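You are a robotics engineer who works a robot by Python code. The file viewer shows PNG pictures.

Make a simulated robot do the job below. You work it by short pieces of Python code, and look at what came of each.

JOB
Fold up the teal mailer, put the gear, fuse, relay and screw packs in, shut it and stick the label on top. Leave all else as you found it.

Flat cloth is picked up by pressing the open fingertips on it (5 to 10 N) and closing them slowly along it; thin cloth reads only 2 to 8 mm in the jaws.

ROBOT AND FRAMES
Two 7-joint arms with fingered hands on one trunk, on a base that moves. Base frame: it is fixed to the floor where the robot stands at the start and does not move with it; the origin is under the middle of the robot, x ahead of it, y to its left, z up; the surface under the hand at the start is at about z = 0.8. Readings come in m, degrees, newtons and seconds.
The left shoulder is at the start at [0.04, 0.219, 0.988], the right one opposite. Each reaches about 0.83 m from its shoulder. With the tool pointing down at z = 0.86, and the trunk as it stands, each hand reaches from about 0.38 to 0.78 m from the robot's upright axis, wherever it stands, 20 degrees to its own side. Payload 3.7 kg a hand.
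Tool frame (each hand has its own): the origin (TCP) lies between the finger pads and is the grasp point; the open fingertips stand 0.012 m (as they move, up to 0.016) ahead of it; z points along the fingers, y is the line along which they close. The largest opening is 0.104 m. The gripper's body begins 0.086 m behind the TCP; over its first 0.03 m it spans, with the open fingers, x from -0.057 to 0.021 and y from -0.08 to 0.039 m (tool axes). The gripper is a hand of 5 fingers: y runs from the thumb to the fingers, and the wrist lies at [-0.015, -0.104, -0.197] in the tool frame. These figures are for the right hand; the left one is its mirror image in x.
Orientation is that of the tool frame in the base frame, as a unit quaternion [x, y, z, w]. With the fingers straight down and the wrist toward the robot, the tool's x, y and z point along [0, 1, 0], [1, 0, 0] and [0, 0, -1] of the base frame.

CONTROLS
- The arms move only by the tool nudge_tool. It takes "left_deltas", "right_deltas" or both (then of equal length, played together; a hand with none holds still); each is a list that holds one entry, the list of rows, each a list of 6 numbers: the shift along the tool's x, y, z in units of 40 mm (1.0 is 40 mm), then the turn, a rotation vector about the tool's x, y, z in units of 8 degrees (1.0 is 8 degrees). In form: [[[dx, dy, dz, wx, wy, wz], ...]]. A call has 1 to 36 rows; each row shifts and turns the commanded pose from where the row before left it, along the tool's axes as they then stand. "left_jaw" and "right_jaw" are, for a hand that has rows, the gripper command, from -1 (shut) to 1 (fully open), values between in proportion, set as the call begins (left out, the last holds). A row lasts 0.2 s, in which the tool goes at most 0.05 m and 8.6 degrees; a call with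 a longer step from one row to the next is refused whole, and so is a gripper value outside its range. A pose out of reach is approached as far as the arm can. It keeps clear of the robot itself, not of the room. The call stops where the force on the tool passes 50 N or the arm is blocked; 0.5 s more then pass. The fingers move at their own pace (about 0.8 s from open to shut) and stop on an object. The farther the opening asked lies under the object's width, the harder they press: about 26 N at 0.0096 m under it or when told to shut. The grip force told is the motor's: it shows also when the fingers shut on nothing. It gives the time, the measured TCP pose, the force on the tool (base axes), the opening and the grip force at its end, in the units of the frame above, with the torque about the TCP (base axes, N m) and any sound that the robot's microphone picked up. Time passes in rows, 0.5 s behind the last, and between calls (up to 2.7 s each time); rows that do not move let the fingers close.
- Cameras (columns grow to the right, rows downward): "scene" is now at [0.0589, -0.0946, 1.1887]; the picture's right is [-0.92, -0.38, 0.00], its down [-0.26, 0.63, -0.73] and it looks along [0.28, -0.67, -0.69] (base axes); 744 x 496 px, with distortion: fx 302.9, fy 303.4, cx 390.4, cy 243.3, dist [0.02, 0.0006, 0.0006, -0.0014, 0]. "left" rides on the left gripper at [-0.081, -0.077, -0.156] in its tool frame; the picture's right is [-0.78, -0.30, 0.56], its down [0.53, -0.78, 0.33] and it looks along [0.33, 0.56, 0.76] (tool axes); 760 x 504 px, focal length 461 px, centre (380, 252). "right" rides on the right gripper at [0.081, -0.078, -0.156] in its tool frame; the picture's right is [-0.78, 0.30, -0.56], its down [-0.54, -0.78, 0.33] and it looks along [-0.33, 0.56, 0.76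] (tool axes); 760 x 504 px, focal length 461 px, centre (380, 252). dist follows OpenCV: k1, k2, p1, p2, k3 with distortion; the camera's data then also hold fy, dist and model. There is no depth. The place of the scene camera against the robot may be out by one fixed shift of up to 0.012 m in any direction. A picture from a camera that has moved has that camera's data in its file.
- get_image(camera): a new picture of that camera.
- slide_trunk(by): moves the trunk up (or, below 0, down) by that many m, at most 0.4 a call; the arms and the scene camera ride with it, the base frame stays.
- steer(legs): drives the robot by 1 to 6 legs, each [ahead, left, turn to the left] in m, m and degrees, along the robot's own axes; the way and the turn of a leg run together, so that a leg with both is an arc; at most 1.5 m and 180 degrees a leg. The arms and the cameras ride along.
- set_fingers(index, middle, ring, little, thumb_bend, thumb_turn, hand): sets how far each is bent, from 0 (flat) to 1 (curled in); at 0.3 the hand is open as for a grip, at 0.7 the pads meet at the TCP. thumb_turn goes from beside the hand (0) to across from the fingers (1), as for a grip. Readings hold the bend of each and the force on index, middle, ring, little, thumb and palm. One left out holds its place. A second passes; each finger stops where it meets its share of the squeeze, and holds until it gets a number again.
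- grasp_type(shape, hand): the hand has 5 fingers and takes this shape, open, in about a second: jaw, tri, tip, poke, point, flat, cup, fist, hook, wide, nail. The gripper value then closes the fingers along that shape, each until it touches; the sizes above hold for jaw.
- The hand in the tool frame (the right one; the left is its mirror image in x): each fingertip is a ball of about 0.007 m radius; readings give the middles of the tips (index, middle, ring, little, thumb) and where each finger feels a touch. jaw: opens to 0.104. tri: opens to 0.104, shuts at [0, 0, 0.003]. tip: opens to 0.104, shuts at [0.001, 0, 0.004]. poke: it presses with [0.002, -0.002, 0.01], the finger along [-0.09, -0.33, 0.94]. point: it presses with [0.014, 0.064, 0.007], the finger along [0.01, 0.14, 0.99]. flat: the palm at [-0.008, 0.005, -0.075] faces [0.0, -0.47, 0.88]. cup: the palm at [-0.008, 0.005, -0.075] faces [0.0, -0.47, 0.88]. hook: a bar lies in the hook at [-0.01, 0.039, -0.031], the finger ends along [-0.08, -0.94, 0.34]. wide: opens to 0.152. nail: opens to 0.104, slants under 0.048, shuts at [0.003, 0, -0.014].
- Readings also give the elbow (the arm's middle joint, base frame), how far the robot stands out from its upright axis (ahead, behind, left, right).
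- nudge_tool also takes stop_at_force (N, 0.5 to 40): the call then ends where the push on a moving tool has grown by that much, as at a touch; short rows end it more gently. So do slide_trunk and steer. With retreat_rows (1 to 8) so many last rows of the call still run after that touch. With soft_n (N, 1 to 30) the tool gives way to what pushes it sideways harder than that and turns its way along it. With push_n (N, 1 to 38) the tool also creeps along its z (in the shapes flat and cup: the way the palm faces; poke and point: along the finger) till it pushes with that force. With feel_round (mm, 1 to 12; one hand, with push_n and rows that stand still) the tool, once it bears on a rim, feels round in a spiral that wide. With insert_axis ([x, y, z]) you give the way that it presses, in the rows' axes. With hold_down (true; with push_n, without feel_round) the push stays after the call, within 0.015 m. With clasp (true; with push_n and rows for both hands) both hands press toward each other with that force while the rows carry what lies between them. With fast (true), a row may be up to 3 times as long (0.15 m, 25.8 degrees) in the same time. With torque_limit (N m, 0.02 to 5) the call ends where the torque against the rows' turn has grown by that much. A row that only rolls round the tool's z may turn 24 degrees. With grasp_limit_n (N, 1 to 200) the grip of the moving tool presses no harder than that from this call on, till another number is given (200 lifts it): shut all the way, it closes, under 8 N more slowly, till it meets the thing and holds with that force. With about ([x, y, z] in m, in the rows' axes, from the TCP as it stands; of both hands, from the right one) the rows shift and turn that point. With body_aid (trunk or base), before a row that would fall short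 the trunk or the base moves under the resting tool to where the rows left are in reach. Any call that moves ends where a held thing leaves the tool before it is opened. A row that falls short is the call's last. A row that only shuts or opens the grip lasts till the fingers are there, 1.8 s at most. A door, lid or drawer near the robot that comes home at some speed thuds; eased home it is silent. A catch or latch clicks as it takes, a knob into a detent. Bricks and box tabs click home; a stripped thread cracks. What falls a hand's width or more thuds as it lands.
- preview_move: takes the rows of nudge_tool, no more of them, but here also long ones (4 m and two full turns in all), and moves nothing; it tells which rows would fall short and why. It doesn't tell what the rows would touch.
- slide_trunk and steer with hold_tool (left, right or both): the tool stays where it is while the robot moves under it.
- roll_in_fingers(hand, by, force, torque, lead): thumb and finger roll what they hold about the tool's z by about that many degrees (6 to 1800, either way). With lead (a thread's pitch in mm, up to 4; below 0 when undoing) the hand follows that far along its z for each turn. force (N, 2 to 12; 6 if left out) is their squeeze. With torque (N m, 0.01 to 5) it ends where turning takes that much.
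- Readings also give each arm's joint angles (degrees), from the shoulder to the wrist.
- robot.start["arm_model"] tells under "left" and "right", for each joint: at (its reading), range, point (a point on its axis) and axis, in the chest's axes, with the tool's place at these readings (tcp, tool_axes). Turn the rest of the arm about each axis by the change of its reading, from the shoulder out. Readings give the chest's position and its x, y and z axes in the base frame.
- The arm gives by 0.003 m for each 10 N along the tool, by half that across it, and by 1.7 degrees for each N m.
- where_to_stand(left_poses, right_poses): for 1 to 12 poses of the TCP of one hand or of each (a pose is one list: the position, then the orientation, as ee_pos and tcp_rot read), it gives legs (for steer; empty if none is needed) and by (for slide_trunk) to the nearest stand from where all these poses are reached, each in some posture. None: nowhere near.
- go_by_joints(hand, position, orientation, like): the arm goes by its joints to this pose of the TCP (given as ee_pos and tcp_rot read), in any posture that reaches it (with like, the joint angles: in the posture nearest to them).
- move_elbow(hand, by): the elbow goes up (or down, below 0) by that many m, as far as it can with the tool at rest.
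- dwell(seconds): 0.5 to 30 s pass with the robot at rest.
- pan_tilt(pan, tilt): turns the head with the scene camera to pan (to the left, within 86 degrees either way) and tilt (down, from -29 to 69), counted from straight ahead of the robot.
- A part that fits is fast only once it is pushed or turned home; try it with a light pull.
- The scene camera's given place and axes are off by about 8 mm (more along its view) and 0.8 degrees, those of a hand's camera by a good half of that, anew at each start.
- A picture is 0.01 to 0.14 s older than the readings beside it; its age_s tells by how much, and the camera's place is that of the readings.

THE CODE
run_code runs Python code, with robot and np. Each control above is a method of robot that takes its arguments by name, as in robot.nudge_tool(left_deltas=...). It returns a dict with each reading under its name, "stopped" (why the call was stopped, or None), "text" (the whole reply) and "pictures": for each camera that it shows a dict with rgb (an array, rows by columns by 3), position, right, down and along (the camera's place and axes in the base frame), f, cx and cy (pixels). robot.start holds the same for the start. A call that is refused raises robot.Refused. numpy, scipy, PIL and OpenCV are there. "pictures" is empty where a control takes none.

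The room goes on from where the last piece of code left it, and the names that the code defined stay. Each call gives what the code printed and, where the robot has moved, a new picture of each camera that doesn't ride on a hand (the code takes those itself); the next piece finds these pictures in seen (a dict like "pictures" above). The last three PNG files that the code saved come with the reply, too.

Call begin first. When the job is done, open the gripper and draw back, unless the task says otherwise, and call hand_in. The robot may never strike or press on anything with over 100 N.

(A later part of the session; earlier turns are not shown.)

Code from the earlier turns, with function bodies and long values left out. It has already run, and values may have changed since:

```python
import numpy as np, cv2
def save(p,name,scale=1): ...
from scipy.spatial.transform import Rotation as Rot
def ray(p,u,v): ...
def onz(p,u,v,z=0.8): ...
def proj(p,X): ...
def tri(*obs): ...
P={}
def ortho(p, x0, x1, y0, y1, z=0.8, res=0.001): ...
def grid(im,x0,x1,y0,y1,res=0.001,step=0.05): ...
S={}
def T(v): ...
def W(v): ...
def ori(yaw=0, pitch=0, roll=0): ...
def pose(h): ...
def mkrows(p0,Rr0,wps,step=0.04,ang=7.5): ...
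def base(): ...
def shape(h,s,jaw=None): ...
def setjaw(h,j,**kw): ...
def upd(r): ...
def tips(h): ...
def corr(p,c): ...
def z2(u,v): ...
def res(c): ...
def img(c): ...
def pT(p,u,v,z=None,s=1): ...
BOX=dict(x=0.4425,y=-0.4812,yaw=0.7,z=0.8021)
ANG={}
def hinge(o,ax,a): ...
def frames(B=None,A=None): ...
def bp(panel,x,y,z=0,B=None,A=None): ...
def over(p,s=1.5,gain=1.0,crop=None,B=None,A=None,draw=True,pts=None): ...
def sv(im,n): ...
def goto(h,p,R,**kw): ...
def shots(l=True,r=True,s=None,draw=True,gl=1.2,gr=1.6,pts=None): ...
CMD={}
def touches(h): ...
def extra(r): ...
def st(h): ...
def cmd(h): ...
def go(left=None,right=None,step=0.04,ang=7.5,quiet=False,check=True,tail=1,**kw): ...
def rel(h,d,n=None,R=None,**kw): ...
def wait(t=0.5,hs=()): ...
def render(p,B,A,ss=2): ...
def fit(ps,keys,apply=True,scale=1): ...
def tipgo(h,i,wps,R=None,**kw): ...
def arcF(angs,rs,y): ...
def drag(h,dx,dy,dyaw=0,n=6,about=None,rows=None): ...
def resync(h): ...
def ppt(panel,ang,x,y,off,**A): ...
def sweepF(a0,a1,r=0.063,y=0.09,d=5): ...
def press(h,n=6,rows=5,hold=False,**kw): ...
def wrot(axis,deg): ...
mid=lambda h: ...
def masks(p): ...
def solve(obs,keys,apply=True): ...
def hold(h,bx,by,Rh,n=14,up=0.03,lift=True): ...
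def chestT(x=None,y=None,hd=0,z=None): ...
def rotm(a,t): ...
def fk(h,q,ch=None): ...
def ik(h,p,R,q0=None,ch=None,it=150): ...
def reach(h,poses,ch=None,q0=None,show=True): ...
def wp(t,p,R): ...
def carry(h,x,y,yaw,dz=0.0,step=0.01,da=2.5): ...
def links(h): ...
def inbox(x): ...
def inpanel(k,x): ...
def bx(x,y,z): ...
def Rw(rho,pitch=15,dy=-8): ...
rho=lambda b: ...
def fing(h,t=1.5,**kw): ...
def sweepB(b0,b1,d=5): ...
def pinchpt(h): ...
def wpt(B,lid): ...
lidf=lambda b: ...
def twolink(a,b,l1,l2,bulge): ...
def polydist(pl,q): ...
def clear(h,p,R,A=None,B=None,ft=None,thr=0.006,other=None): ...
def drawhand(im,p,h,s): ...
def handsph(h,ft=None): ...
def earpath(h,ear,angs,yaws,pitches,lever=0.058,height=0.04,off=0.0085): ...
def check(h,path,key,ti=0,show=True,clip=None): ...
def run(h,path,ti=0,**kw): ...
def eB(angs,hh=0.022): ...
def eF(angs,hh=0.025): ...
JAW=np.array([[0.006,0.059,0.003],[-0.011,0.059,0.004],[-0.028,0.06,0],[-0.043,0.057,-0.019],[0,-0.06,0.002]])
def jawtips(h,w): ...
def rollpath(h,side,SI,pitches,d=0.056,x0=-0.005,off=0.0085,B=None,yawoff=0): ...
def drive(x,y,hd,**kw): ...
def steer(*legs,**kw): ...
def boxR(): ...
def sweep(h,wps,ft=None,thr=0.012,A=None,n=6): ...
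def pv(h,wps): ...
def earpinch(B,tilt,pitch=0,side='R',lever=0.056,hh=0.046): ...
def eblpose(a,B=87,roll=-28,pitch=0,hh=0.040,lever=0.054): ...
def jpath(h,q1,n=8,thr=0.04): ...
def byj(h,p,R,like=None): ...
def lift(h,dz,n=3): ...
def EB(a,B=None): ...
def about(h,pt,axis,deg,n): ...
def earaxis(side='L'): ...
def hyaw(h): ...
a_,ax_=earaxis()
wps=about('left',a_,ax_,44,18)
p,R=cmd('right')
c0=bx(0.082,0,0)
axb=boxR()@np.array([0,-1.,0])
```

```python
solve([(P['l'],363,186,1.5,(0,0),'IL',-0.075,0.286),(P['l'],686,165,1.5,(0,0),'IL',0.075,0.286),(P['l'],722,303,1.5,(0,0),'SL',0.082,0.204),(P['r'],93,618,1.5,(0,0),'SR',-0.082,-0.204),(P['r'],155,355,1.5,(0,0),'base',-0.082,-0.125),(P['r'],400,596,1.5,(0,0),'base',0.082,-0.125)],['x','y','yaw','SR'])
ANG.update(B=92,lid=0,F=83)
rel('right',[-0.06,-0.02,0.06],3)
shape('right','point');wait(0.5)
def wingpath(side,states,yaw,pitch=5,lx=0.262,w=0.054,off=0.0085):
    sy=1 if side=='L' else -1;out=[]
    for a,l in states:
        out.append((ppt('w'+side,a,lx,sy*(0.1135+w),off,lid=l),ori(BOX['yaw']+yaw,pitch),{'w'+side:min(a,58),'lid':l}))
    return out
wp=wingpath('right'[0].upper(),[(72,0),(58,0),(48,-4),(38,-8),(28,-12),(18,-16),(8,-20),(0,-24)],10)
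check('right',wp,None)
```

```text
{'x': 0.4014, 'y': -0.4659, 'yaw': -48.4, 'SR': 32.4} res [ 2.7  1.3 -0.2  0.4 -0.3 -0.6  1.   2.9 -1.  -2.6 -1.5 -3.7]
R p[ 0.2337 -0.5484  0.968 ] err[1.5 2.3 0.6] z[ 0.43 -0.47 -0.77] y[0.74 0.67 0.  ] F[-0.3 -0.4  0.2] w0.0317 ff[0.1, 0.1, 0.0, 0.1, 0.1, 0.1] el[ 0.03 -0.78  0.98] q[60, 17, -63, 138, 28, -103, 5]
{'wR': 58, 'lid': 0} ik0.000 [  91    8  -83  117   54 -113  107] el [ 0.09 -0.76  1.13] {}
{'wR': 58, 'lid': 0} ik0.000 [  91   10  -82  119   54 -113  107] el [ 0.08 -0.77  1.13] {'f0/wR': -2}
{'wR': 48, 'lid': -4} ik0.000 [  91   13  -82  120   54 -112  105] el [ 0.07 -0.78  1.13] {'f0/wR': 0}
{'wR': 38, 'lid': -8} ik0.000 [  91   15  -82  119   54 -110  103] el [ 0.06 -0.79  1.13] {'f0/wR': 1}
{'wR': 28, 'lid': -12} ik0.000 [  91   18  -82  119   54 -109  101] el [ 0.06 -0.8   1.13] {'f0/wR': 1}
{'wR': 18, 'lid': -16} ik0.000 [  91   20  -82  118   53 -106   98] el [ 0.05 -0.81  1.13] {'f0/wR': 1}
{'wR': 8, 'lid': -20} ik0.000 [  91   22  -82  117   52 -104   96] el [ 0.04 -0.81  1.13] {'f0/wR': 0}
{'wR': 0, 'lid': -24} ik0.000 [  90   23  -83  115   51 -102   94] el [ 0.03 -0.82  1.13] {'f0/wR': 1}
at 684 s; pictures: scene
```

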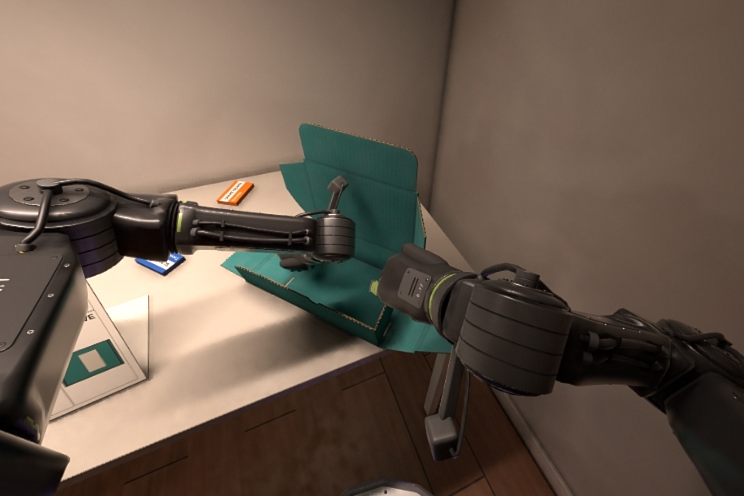

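```python
def wingpath(side,states,yaw,pitch=5,roll=0,lx=0.262,w=0.054,off=0.0085):
    sy=1 if side=='L' else -1;out=[]
    for a,l in states:
        out.append((ppt('w'+side,a,lx,sy*(0.1135+w),off,lid=l),ori(BOX['yaw']+yaw,pitch,roll),{'w'+side:min(a,58),'lid':l}))
    return out
wp=wingpath('R',[(78,0),(58,0),(48,-4),(38,-8),(28,-12),(18,-16),(8,-20),(0,-24)],15,20,-8)
check('right',[wp[0],wp[1],wp[-1]],None)
t=np.array(S['right_fingertips'][0]);p0,R0_,_=wp[0]
back=boxR()@np.array([-1.,0,0])
wps=[(p0+back*0.07-R0_@t,R0_),(p0-R0_@t,R0_)]
w=sweep('right',wps,thr=0.008);print(w,pv('right',wps))
if not w:
    go(right=wps[:1]);go(right=[wps[1]+(4,)],stop_at_force=4)
shots(0,1,s=(150,600,60,400))
```

```text
{'wR': 58, 'lid': 0} ik0.000 [  26  -20  -51  121  -45 -113   21] el [ 0.01 -0.54  0.86] {}
{'wR': 58, 'lid': 0} ik0.000 [  25  -18  -49  125  -45 -113   19] el [ 0.   -0.55  0.86] {'f0/wR': 0}
{'wR': 0, 'lid': -24} ik0.000 [  29  -13  -34  122  -33 -105   14] el [ 0.01 -0.59  0.86] {'f0/wR': 1}
{} every row is in reach
R p[ 0.224  -0.4884  0.9614] err[ 0.4  0.7 -0.1] z[ 0.22 -0.29 -0.93] y[ 0.81 -0.48  0.34] F[-0.3  0.5  1. ] w0.0962 ff[0.1, 0.1, 0.0, 0.1, 0.0, 0.0] el[ 0.12 -0.67  1.2 ] q[106, -9, -99, 124, 59, -115, 127]
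R p[ 0.2724 -0.5416  0.9621] err[ 2.3 -0.1  0.6] z[ 0.22 -0.29 -0.93] y[ 0.81 -0.48  0.34] F[-0.5 -0.1 -0.1] w0.0962 ff[0.0, 0.0, 0.1, 0.0, 0.0, 0.0] el[ 0.1  -0.72  1.21] q[108, 1, -104, 121, 53, -105, 118]
at 690 s; pictures: scene, r.png, s.png
```

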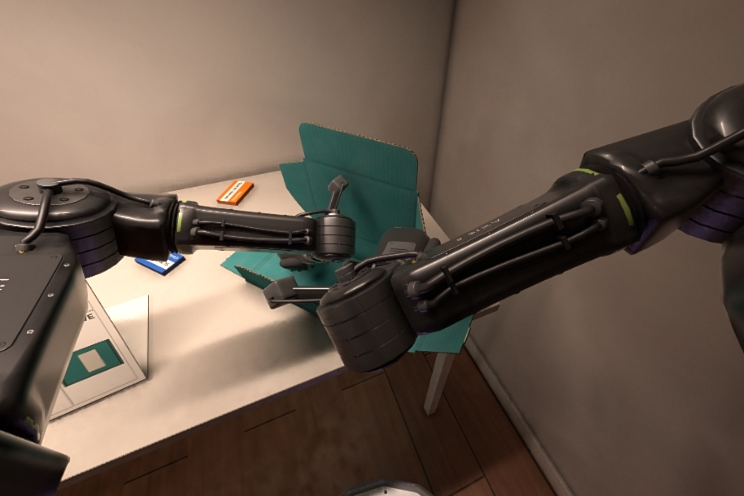

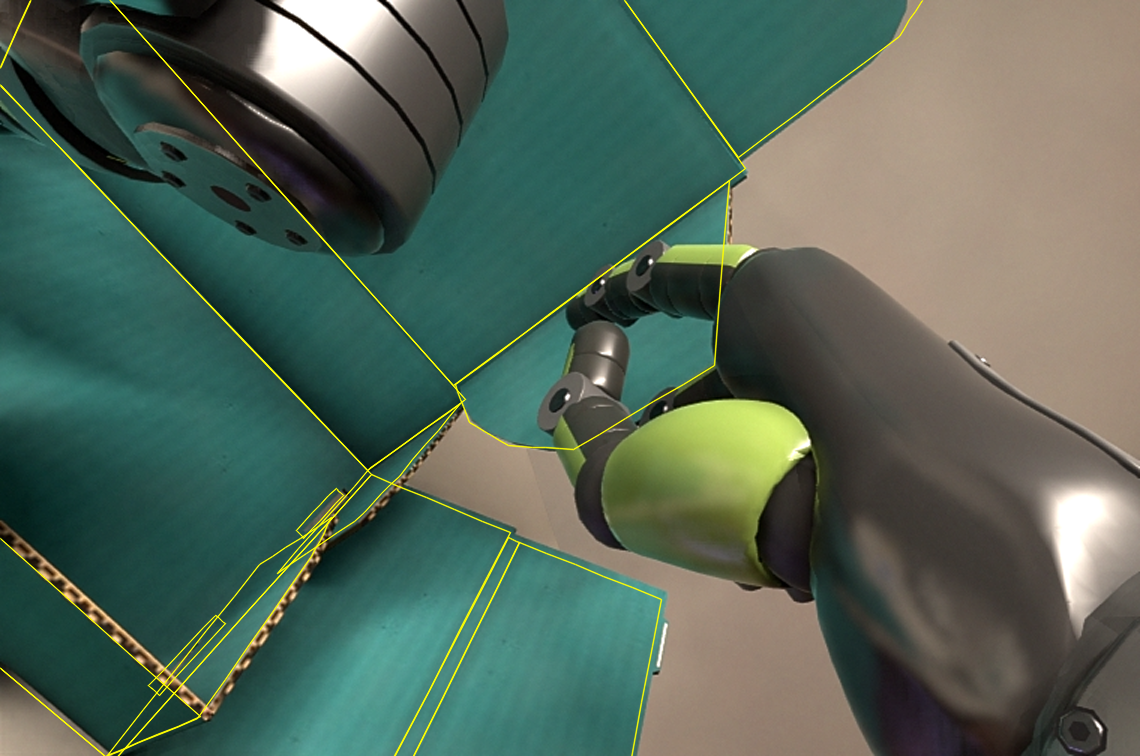

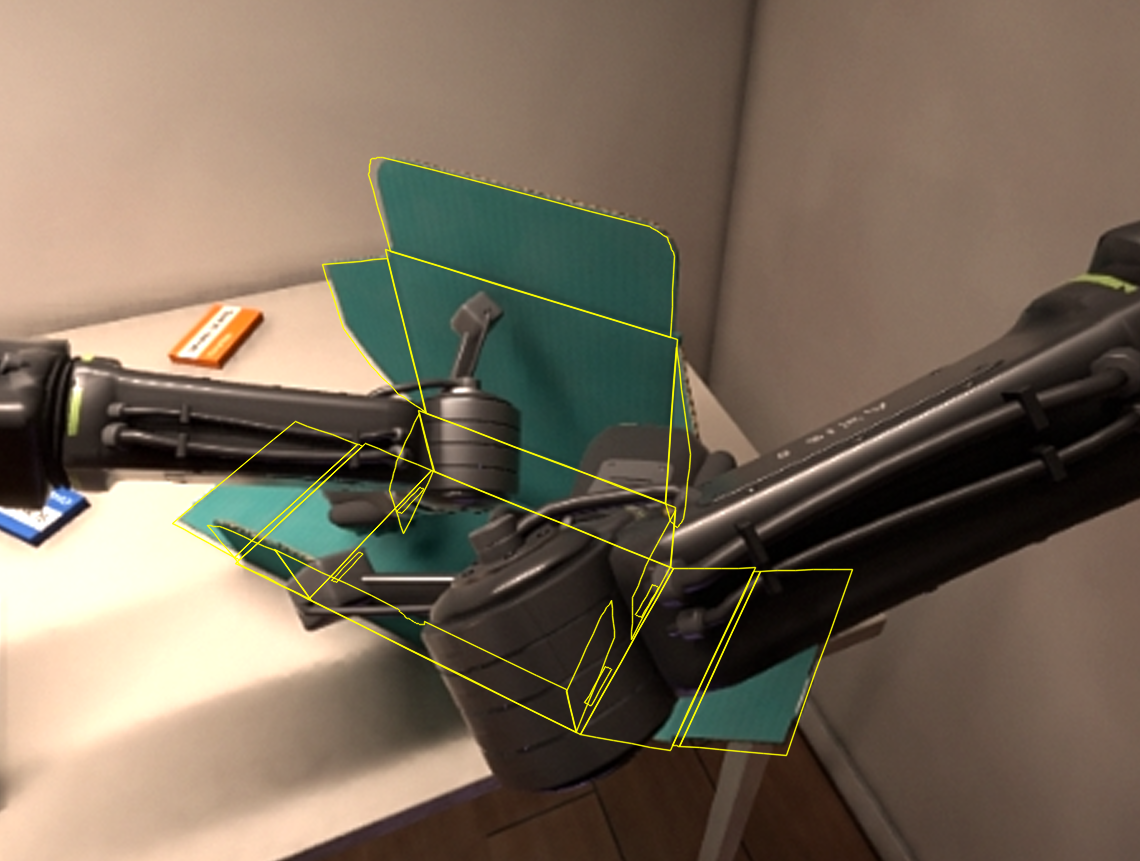

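```python
run('right',wp[1:],stop_at_force=6)
st('left')
ANG.update(wR=0,lid=-24)
P['r']=img('right');sv(over(P['r'],gain=1.6),'r0.png')
wait(1)
pe=wp[-1][0]
tipgo('right',0,[(pe+back*0.04,None,4),(pe+back*0.09,None,4)])
ANG.update(wR=15,lid=-10)
shots(0,1,s=(150,600,60,400))
```

```text
R p[ 0.2898 -0.6409  0.9596] err[-0.6  0.3  0.3] z[ 0.22 -0.29 -0.93] y[ 0.81 -0.48  0.34] F[-0.7  0.6 -0.4] w0.0962 ff[0.5, 0.0, 0.1, 0.0, 0.1, 0.0] el[ 0.04 -0.79  1.22] q[109, 18, -110, 122, 45, -93, 108]
     touch [(0, array([0.01  , 0.0674, 0.0049]), array([ 0.3509, -0.6662,  0.9766]))]
     tip [ 0.3481 -0.6584  0.9784]
L p[ 0.5036 -0.4213  0.8361] z[ 0.44 -0.25 -0.86] y[0.51 0.86 0.01] F[ 0.6 -0.1 10.7] w0.0 ff[7.9, 5.6, 1.9, 0.0, 15.6, 0.0] el[ 0.36 -0.18  1.1 ] q[87, 36, -109, 101, 44, -97, 170]
     touch [(0, array([-0.0062, -0.0004,  0.0032]), array([ 0.5094, -0.4252,  0.8365])), (1, array([ 0.011 , -0.0022,  0.0034]), array([ 0.4959, -0.4192,  0.8276])), (2, array([ 0.027 , -0.0032,  0.0001]), array([ 0.4821, -0.4122,  0.8223])), (4, array([ 0.0015, -0.004 ,  0.0021]), array([ 0.5014, -0.4246,  0.8335]))]
R p[ 0.2301 -0.5715  0.9614] err[-0.5  2.4  2.1] z[ 0.22 -0.29 -0.93] y[ 0.81 -0.48  0.34] F[-0.1 -0.1  0.5] w0.0962 ff[0.0, 0.0, 0.0, 0.0, 0.0, 0.0] el[ 0.08 -0.75  1.22] q[109, 7, -106, 132, 53, -107, 122]
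     tip [ 0.2884 -0.589   0.9802]
at 698 s; pictures: scene, r0.png, r.png, s.png
```

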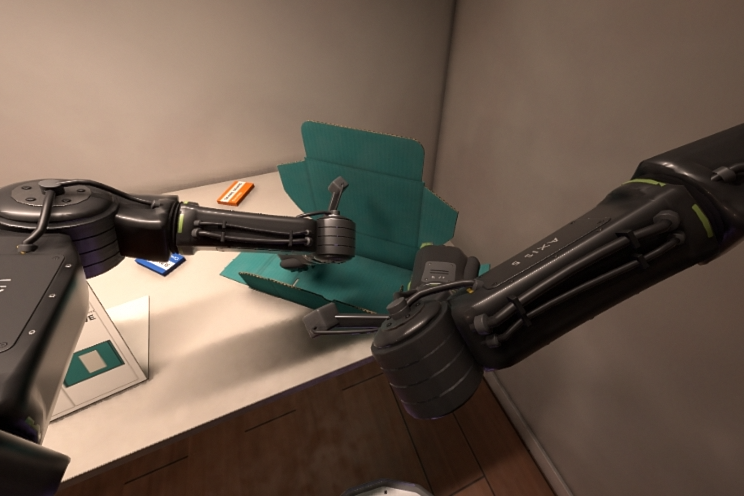

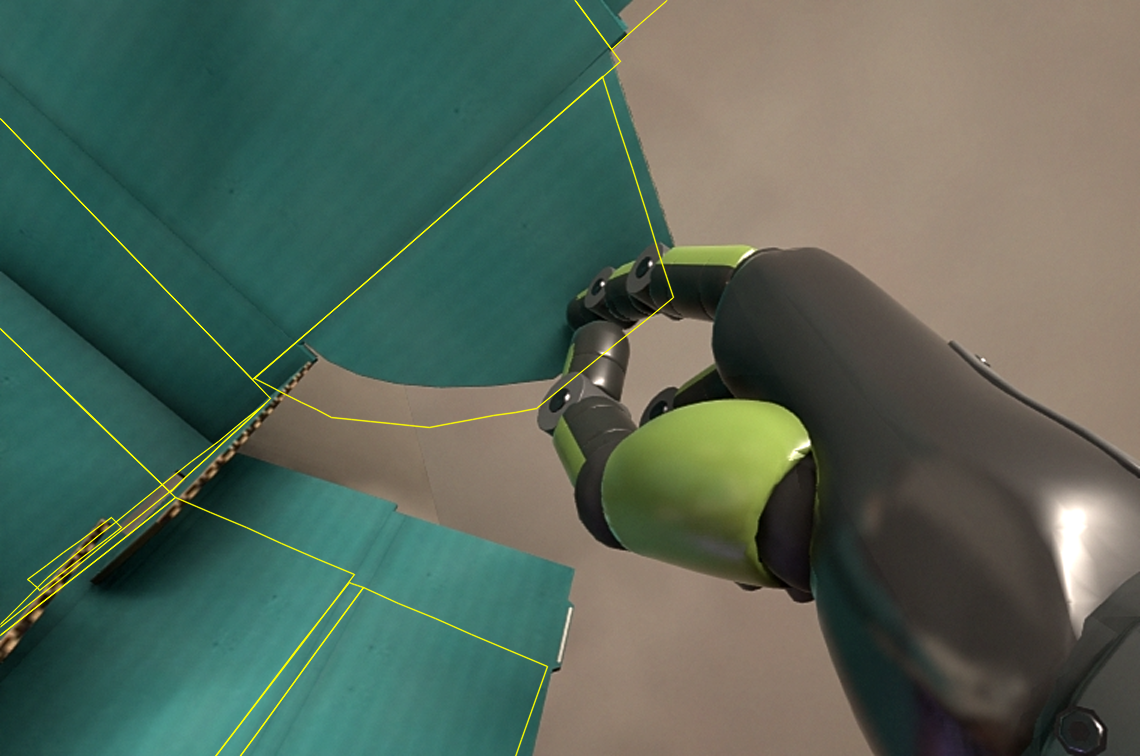

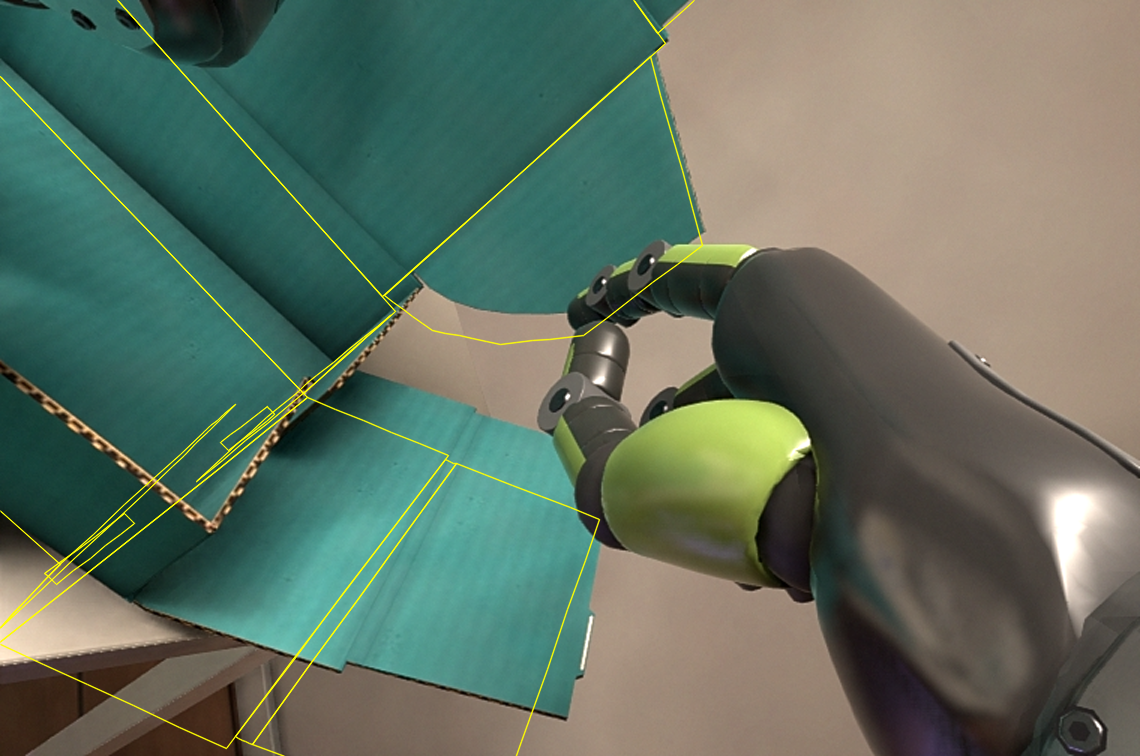

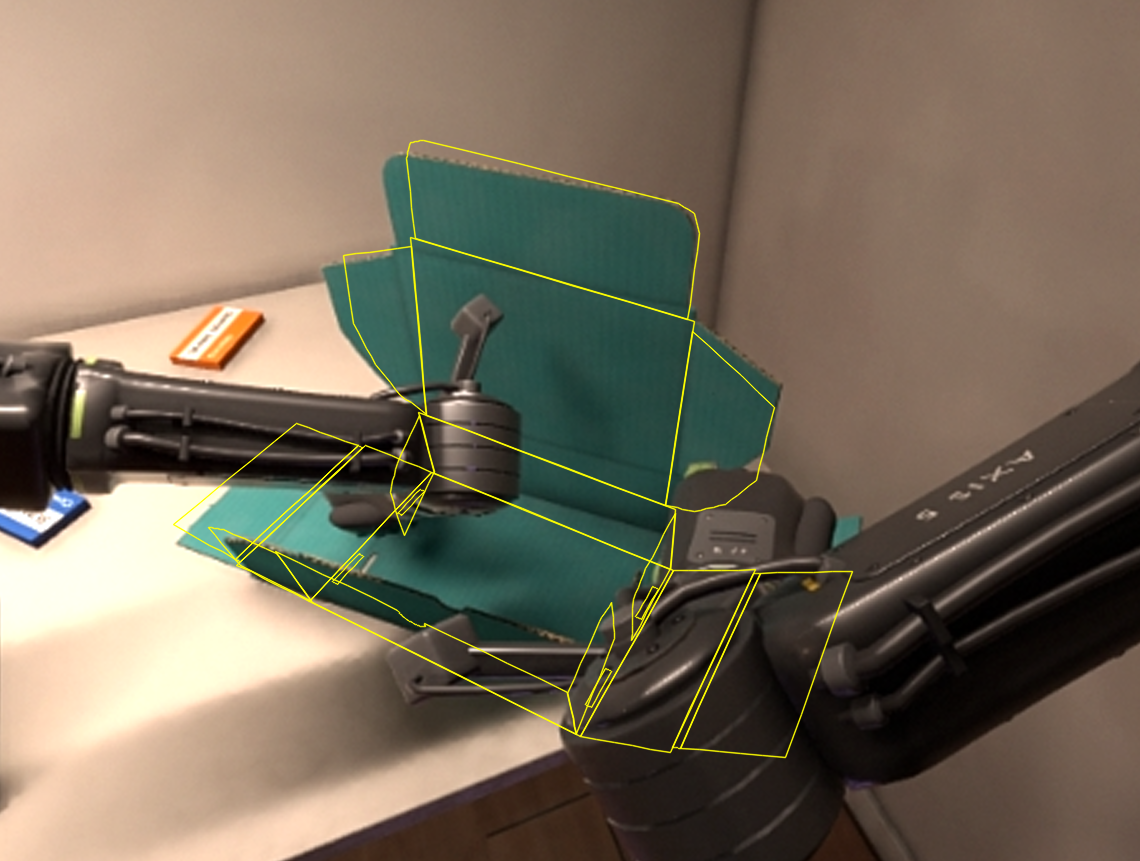

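```python
P['l']=img('left')
solve([(P['r'],133,602,1.5,(0,0),'base',-0.082,-0.125),(P['r'],344,669,1.5,(0,0),'SR',-0.082,-0.204),(P['r'],568,717,1.5,(0,0),'IR',-0.075,-0.286),(P['r'],476,407,1.5,(0,0),'SR',0.082,-0.204),(P['r'],212,527,1.5,(0,0),'F',-0.159,-0.122),(P['r'],420,287,1.5,(0,0),'B',0.161,-0.122),(P['r'],668,40,1.5,(0,0),'lid',0.32,-0.1135),(P['r'],706,232,1.5,(0,0),'wR',0.288,-0.1825),(P['r'],335,358,1.5,(0,0),'base',0.082,-0.11)][:-1],['x','y','yaw','SR','F','B','lid','wR'])
shots(1,1,s=(150,600,60,400))
```

```text
{'x': 0.4081, 'y': -0.4862, 'yaw': -41.5, 'SR': 32.9, 'F': 82.8, 'B': 95.0, 'lid': -3.1, 'wR': 4.1} res [-0.7 -1.1 -1.   0.1  0.1 -1.1 -0.5  2.1  1.3  1.1  0.6  0.4 -0.9 -0.6
  0.4  0.1]
at 698 s; pictures: l.png, r.png, s.png
```

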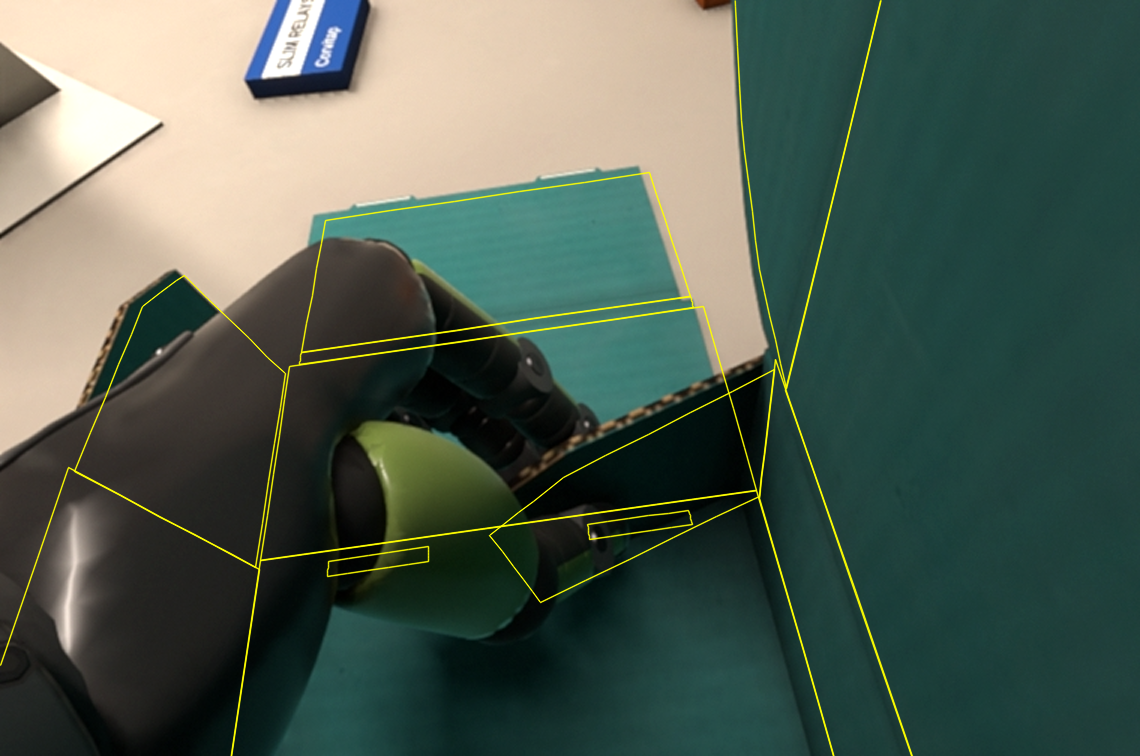

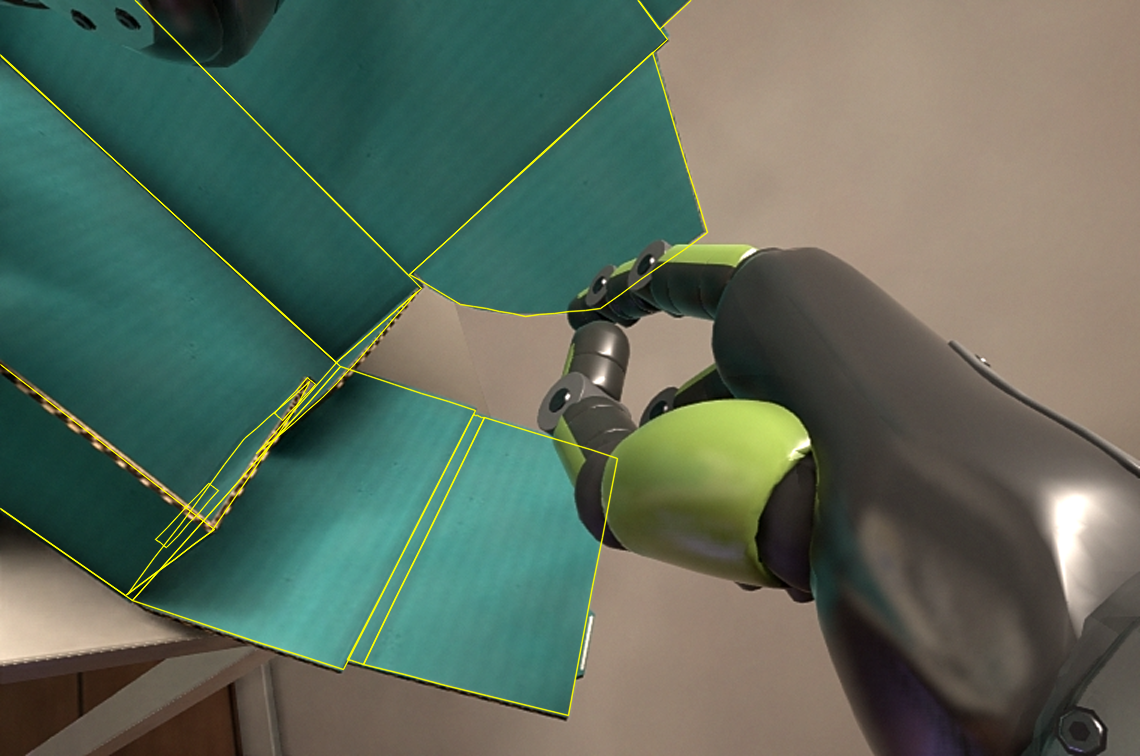

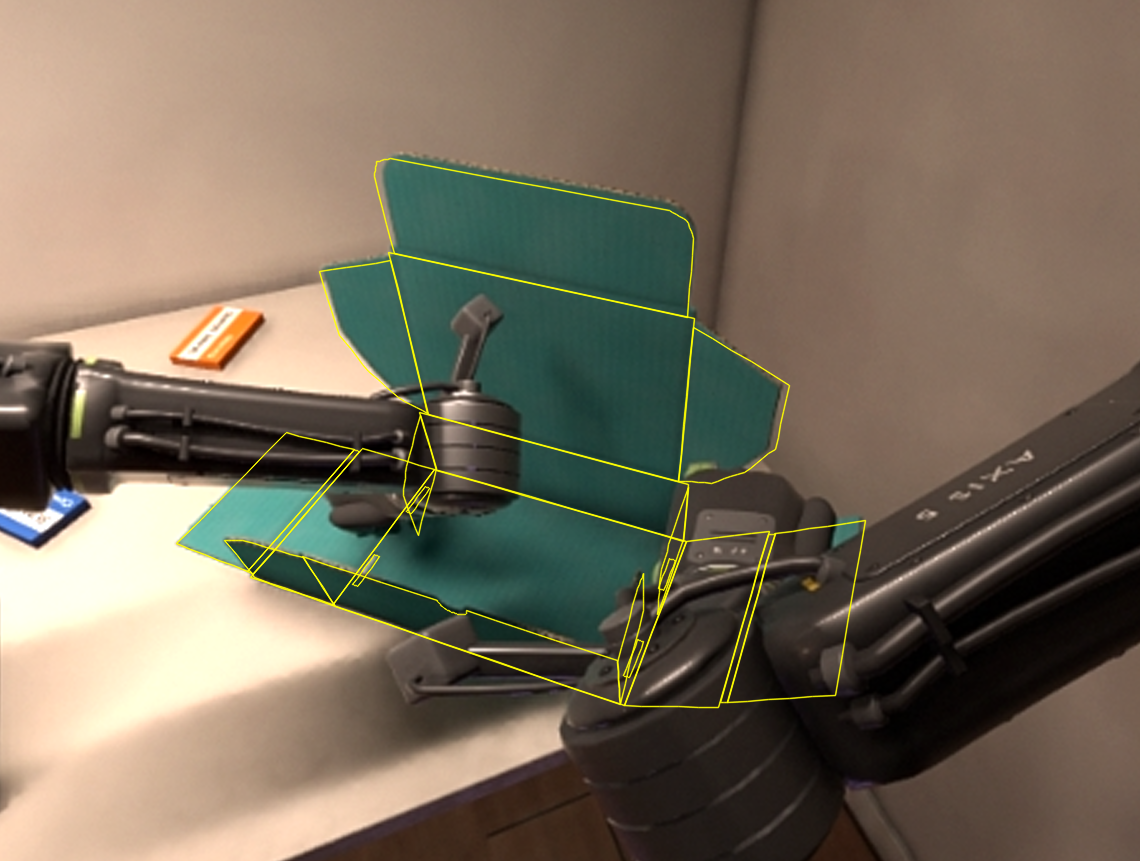

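```python
BOX.update(x=0.407,y=-0.484);ANG.update(B=94,eBL=99)
wps=[(np.array([0.19,-0.63,0.99]),ori(5,12)),(np.array([0.17,-0.68,0.98]),ori(35,15))]
print(sweep('right',wps),pv('right',wps));go(right=wps)
r=upd(robot.move_elbow(hand='right',by=-0.2));extra(r);st('right')
shape('right','jaw',1);st('left')
SI=[(24,0),(33,6),(42,15),(50,21),(58,24)]
pit=[66,66,64,61,57]
path=rollpath('right','R',SI,pit,d=0.052,x0=0.012)
p0,R0_,_=path[0]
out=np.array([np.cos(np.radians(BOX['yaw']-90)),np.sin(np.radians(BOX['yaw']-90)),0])
wps=[(np.array([0.13,-0.72,0.90]),ori(45,45)),(p0+out*0.065-R0_@JAW[1],R0_),(p0-R0_@JAW[1],R0_)]
print(sweep('right',wps),pv('right',wps))
```

```text
{} every row is in reach
R p[ 0.1708 -0.6786  0.9802] err[0.8 1.4 0.2] z[ 0.21  0.15 -0.96] y[0.79 0.55 0.26] F[-0.2  0.1 -0.2] w0.0962 ff[0.0, 0.0, 0.0, 0.1, 0.1, 0.0] el[-0.21 -0.89  1.17] q[116, 70, -115, 128, 109, -33, -15]
R p[ 0.1706 -0.6784  0.9804] err[0.6 1.6 0.4] z[ 0.22  0.15 -0.96] y[0.79 0.55 0.27] F[0.6 0.6 0.2] w0.0962 ff[0.0, 0.0, 0.0, 0.0, 0.0, 0.0] el[-0.17 -0.86  0.97] q[38, 51, -20, 128, 87, -75, -8]
L p[ 0.5039 -0.4219  0.8351] z[ 0.44 -0.25 -0.86] y[0.51 0.86 0.01] F[-0.8  0.4  9.7] w0.0001 ff[9.4, 5.9, 0.9, 0.0, 15.8, 0.1] el[ 0.36 -0.18  1.1 ] q[87, 36, -109, 101, 45, -97, 170]
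     touch [(0, array([-0.0076,  0.0004,  0.0043]), array([ 0.5116, -0.4259,  0.8352])), (1, array([ 0.0098, -0.0017,  0.0042]), array([ 0.4976, -0.4201,  0.8265])), (2, array([ 0.0286, -0.0039, -0.0001]), array([ 0.4806, -0.4126,  0.8207])), (4, array([ 0.0009, -0.0043,  0.002 ]), array([ 0.5019, -0.4257,  0.8329]))]
{} every row is in reach
at 707 s; pictures: scene
```

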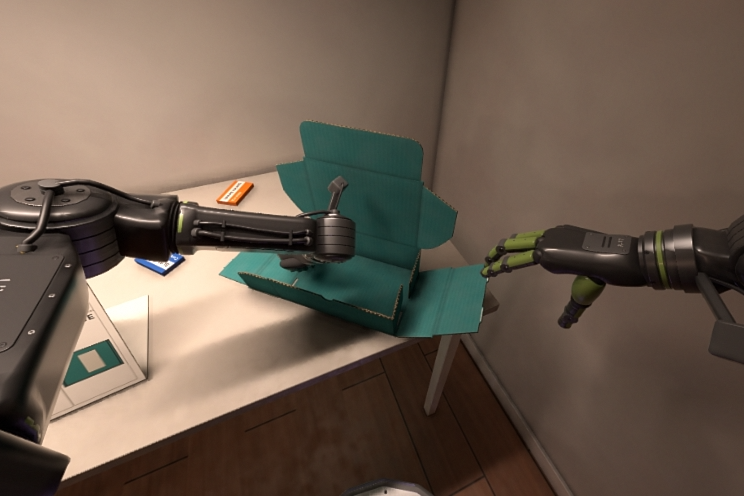

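```python
go(right=wps[:2]);st('left')
P['s']=img('scene');P['r']=img('right');fit([P['s'],P['r']],['x','y','yaw','SR','B'])
shots(1,1,s=(150,600,60,400))
```

```text
R p[ 0.1795 -0.7433  0.7996] err[1.3 0.6 1.8] z[ 0.61  0.69 -0.4 ] y[0.27 0.3  0.92] F[-0.1 -0.2  0.4] w0.0966 ff[0.1, 0.1, 0.0, 0.0, 0.0, 0.0] el[-0.17 -0.73  0.84] q[11, 25, 1, 69, 128, -90, -98]
L p[ 0.504  -0.4221  0.8347] z[ 0.44 -0.25 -0.86] y[0.51 0.86 0.01] F[-0.7  0.8  9. ] w0.0008 ff[9.1, 5.7, 0.9, 0.0, 15.5, 0.1] el[ 0.36 -0.18  1.1 ] q[87, 36, -109, 101, 44, -97, 170]
     touch [(0, array([-0.0056, -0.001 ,  0.0023]), array([ 0.5086, -0.426 ,  0.8355])), (1, array([ 0.0096, -0.0014,  0.0044]), array([ 0.4981, -0.4202,  0.826 ])), (2, array([ 0.0279, -0.0042,  0.0004]), array([ 0.4813, -0.4135,  0.8202])), (4, array([ 0.0017, -0.004 ,  0.0021]), array([ 0.5016, -0.4254,  0.832 ]))]
fit cost 7229 -> 6004 {'x': 0.4091, 'y': -0.4847, 'yaw': -41.7, 'SR': 33.6, 'B': 93.4}
at 717 s; pictures: scene, l.png, r.png, s.png
```

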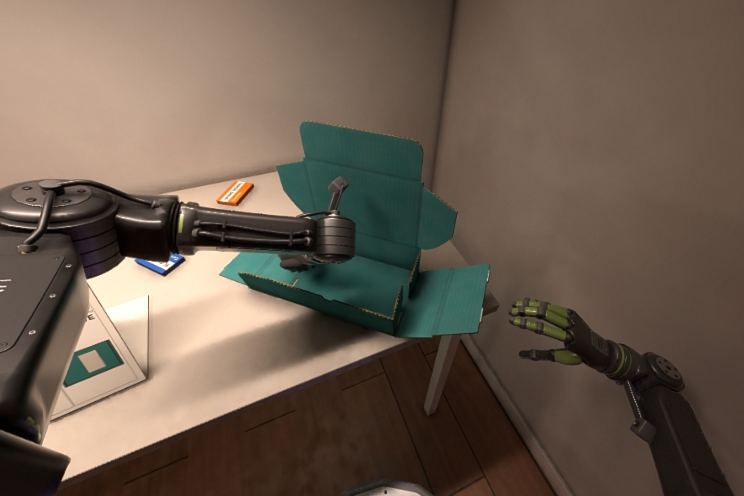

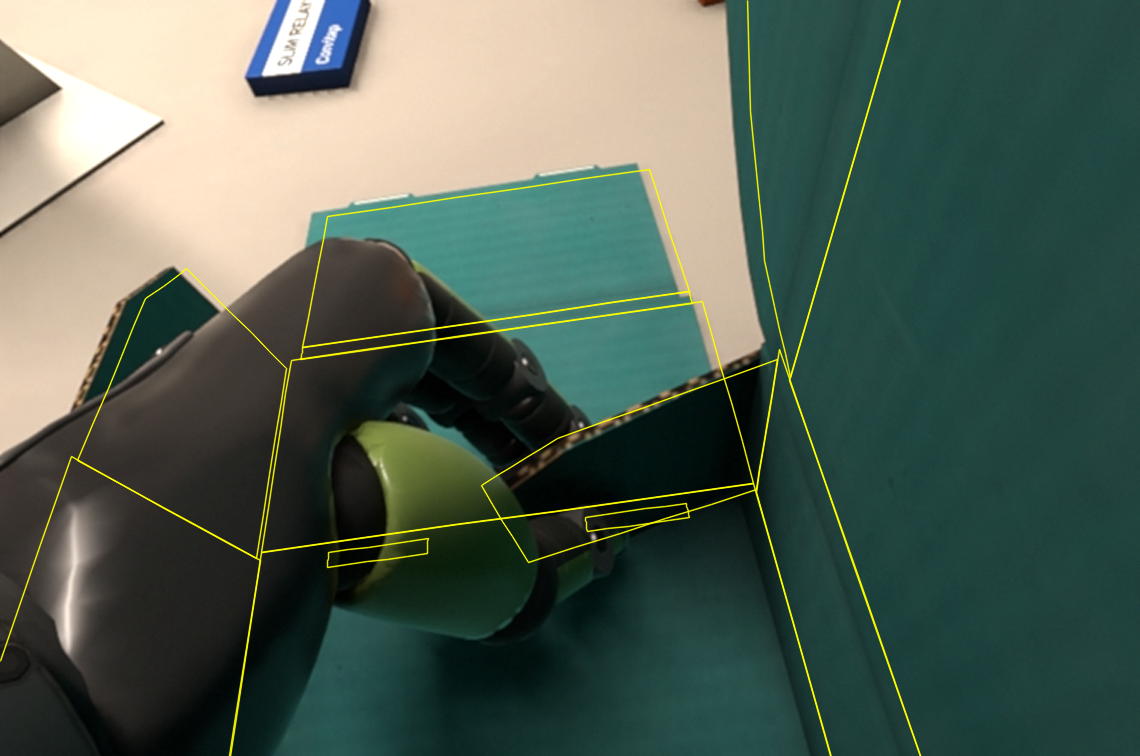

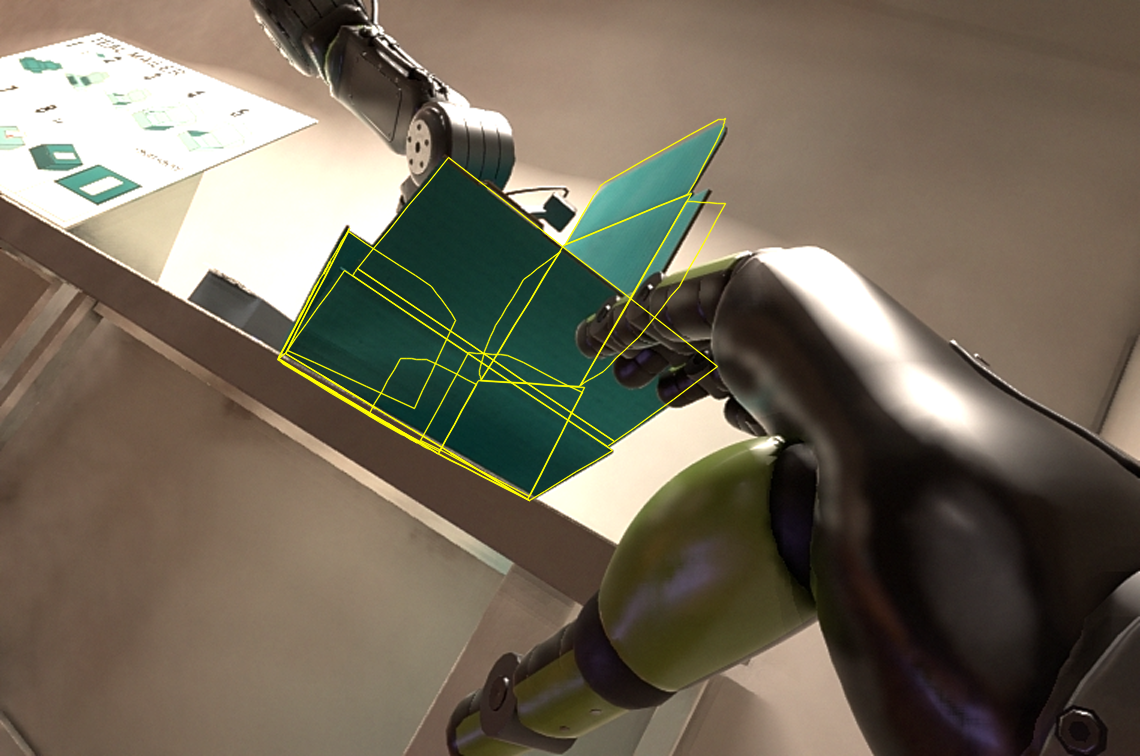

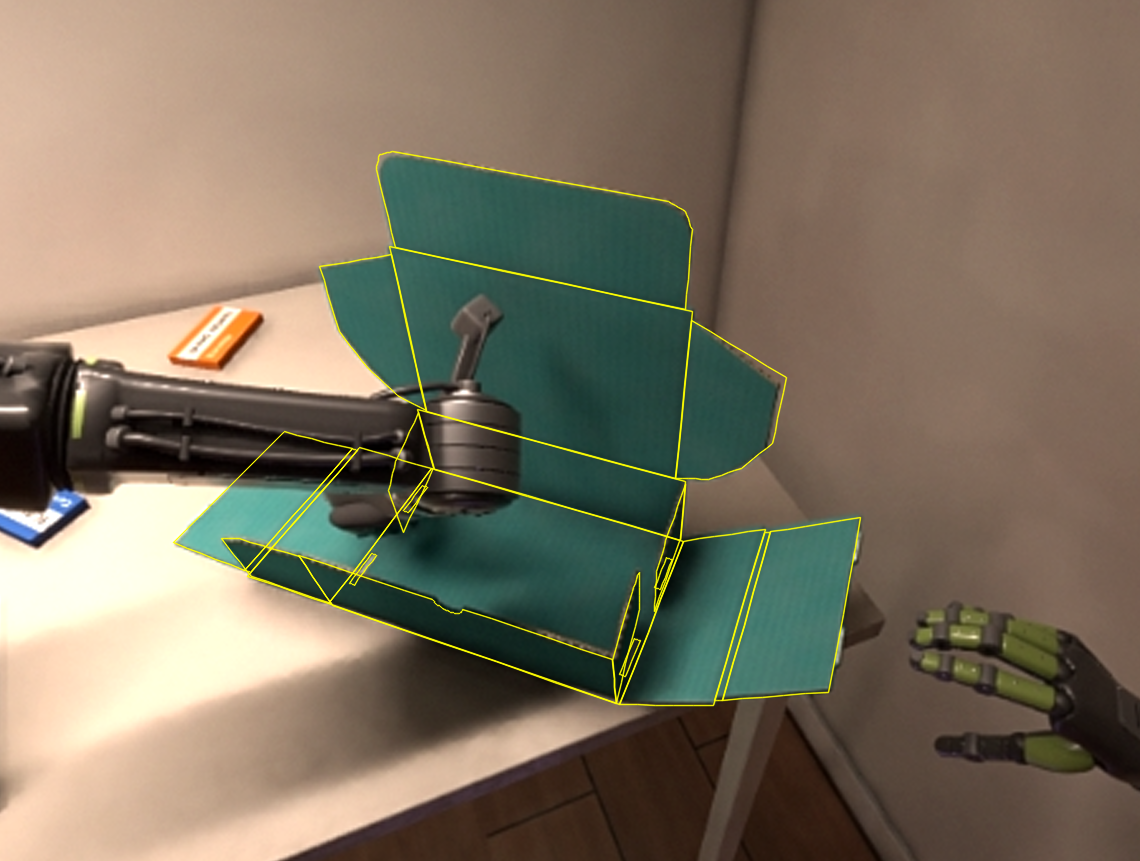

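```python
ANG['wR']=12
path=rollpath('right','R',SI,pit,d=0.052,x0=0.012)
run('right',[(path[0][0],path[0][1],0)],ti=1) if False else tipgo('right',1,[(path[0][0],path[0][1],5)],stop_at_force=5)
run('right',path[1:],ti=1,stop_at_force=6);st('left')
ANG.update(SR=58,IR=22)
P['s']=img('scene');fit([P['s']],['x','y','yaw','SR','IR'])
sv(over(P['s'],s=2.5,crop=(150,600,60,400)),'s0.png')
c0=bx(0.082,0,0);axb=boxR()@np.array([0,-1.,0])
CMD.pop('left',None)
r=rel('left',[0,0,0.003],2);resync('left')
go(left=about('left',c0,axb,-7,7))
ANG['B']=86
P['s']=img('scene');P['r']=img('right');fit([P['s']],['x','y','yaw','B','SR','IR']);st('right')
shots(0,1,s=(150,600,60,400))
```

```text
R p[ 0.2239 -0.694   0.7976] err[0.7 2.1 0.5] z[ 0.61  0.68 -0.4 ] y[0.27 0.3  0.91] F[-0.2 -0.5  0.8] w0.0966 ff[0.0, 0.1, 0.0, 0.0, 0.0, 0.0] el[-0.15 -0.71  0.83] q[12, 19, -4, 72, 124, -82, -98]
     tip [ 0.2501 -0.6801  0.8506]
R p[ 0.2637 -0.6487  0.8792] err[-0.1  1.8  2. ] z[ 0.57  0.62 -0.54] y[0.36 0.4  0.84] F[-2.3 -1.7  1.2] w0.0975 ff[0.1, 1.7, 0.0, 0.0, 0.0, 0.0] el[-0.14 -0.73  0.84] q[16, 22, -11, 94, 112, -66, -76]
     touch [(1, array([-0.0077,  0.0612,  0.0118]), array([ 0.2979, -0.6218,  0.9244]))]
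     tip [ 0.2949 -0.6303  0.9265]
L p[ 0.5037 -0.4215  0.8345] z[ 0.44 -0.25 -0.87] y[0.51 0.86 0.01] F[-1.1  1.1  8.3] w0.0002 ff[8.3, 6.1, 1.3, 0.0, 15.7, 0.0] el[ 0.36 -0.18  1.1 ] q[87, 36, -109, 101, 45, -97, 170]
     touch [(0, array([-0.0062, -0.0001,  0.0034]), array([ 0.5098, -0.4252,  0.8347])), (1, array([ 0.0097, -0.0017,  0.0044]), array([ 0.4975, -0.4198,  0.8258])), (2, array([ 0.0265, -0.0026, -0.0004]), array([ 0.4825, -0.4119,  0.8216])), (4, array([-0.0001, -0.0037,  0.0014]), array([ 0.5025, -0.4251,  0.8333]))]
fit cost 4089 -> 3792 {'x': 0.4107, 'y': -0.4845, 'yaw': -41.5, 'SR': 59.9, 'IR': 20.1}
L p[ 0.5047 -0.4221  0.8356] err[ 1.  -0.7 -1.9] z[ 0.44 -0.25 -0.87] y[0.51 0.86 0.01] F[-0.   0.6  3.3] w0.0002 ff[8.8, 5.1, 0.9, 0.1, 14.6, 0.0] el[ 0.36 -0.18  1.1 ] q[87, 36, -109, 101, 45, -97, 170]
     touch [(0, array([-0.0065,  0.0004,  0.0035]), array([ 0.5113, -0.4255,  0.8358])), (1, array([ 0.01  , -0.0015,  0.0044]), array([ 0.4984, -0.4201,  0.8268])), (2, array([ 0.0268, -0.0034, -0.0001]), array([ 0.483 , -0.4132,  0.8222])), (4, array([ 0.0016, -0.0047,  0.0021]), array([ 0.5021, -0.426 ,  0.8329]))]
L p[ 0.5082 -0.4242  0.8419] err[0.2 1.  0.1] z[ 0.35 -0.18 -0.92] y[0.5  0.86 0.02] F[ 0.3 -0.2  1.7] w0.0001 ff[8.8, 4.8, 1.0, 0.0, 14.1, 0.1] el[ 0.36 -0.19  1.11] q[88, 34, -107, 96, 51, -99, 162]
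     touch [(0, array([-0.0065, -0.0003,  0.0033]), array([ 0.5143, -0.4281,  0.8414])), (1, array([ 0.0104, -0.0021,  0.005 ]), array([ 0.5007, -0.422 ,  0.8332])), (2, array([ 0.0267, -0.0034, -0.0005]), array([ 0.4852, -0.4144,  0.8318])), (4, array([ 0.0013, -0.0045,  0.0018]), array([ 0.5055, -0.4278,  0.8396]))]
fit cost 4500 -> 3821 {'x': 0.4147, 'y': -0.4875, 'yaw': -41.3, 'B': 87.8, 'SR': 62.5, 'IR': 16.7}
R p[ 0.2644 -0.6485  0.8785] err[0.6 2.  1.3] z[ 0.56  0.63 -0.54] y[0.36 0.41 0.84] F[-0.6 -0.8  0.2] w0.0977 ff[0.0, 0.6, 0.0, 0.1, 0.1, 0.0] el[-0.15 -0.73  0.84] q[15, 22, -11, 94, 112, -66, -76]
     touch [(1, array([-0.0072,  0.061 ,  0.0107]), array([ 0.2977, -0.6219,  0.9241]))]
at 738 s; pictures: scene, s0.png, r.png, s.png
```

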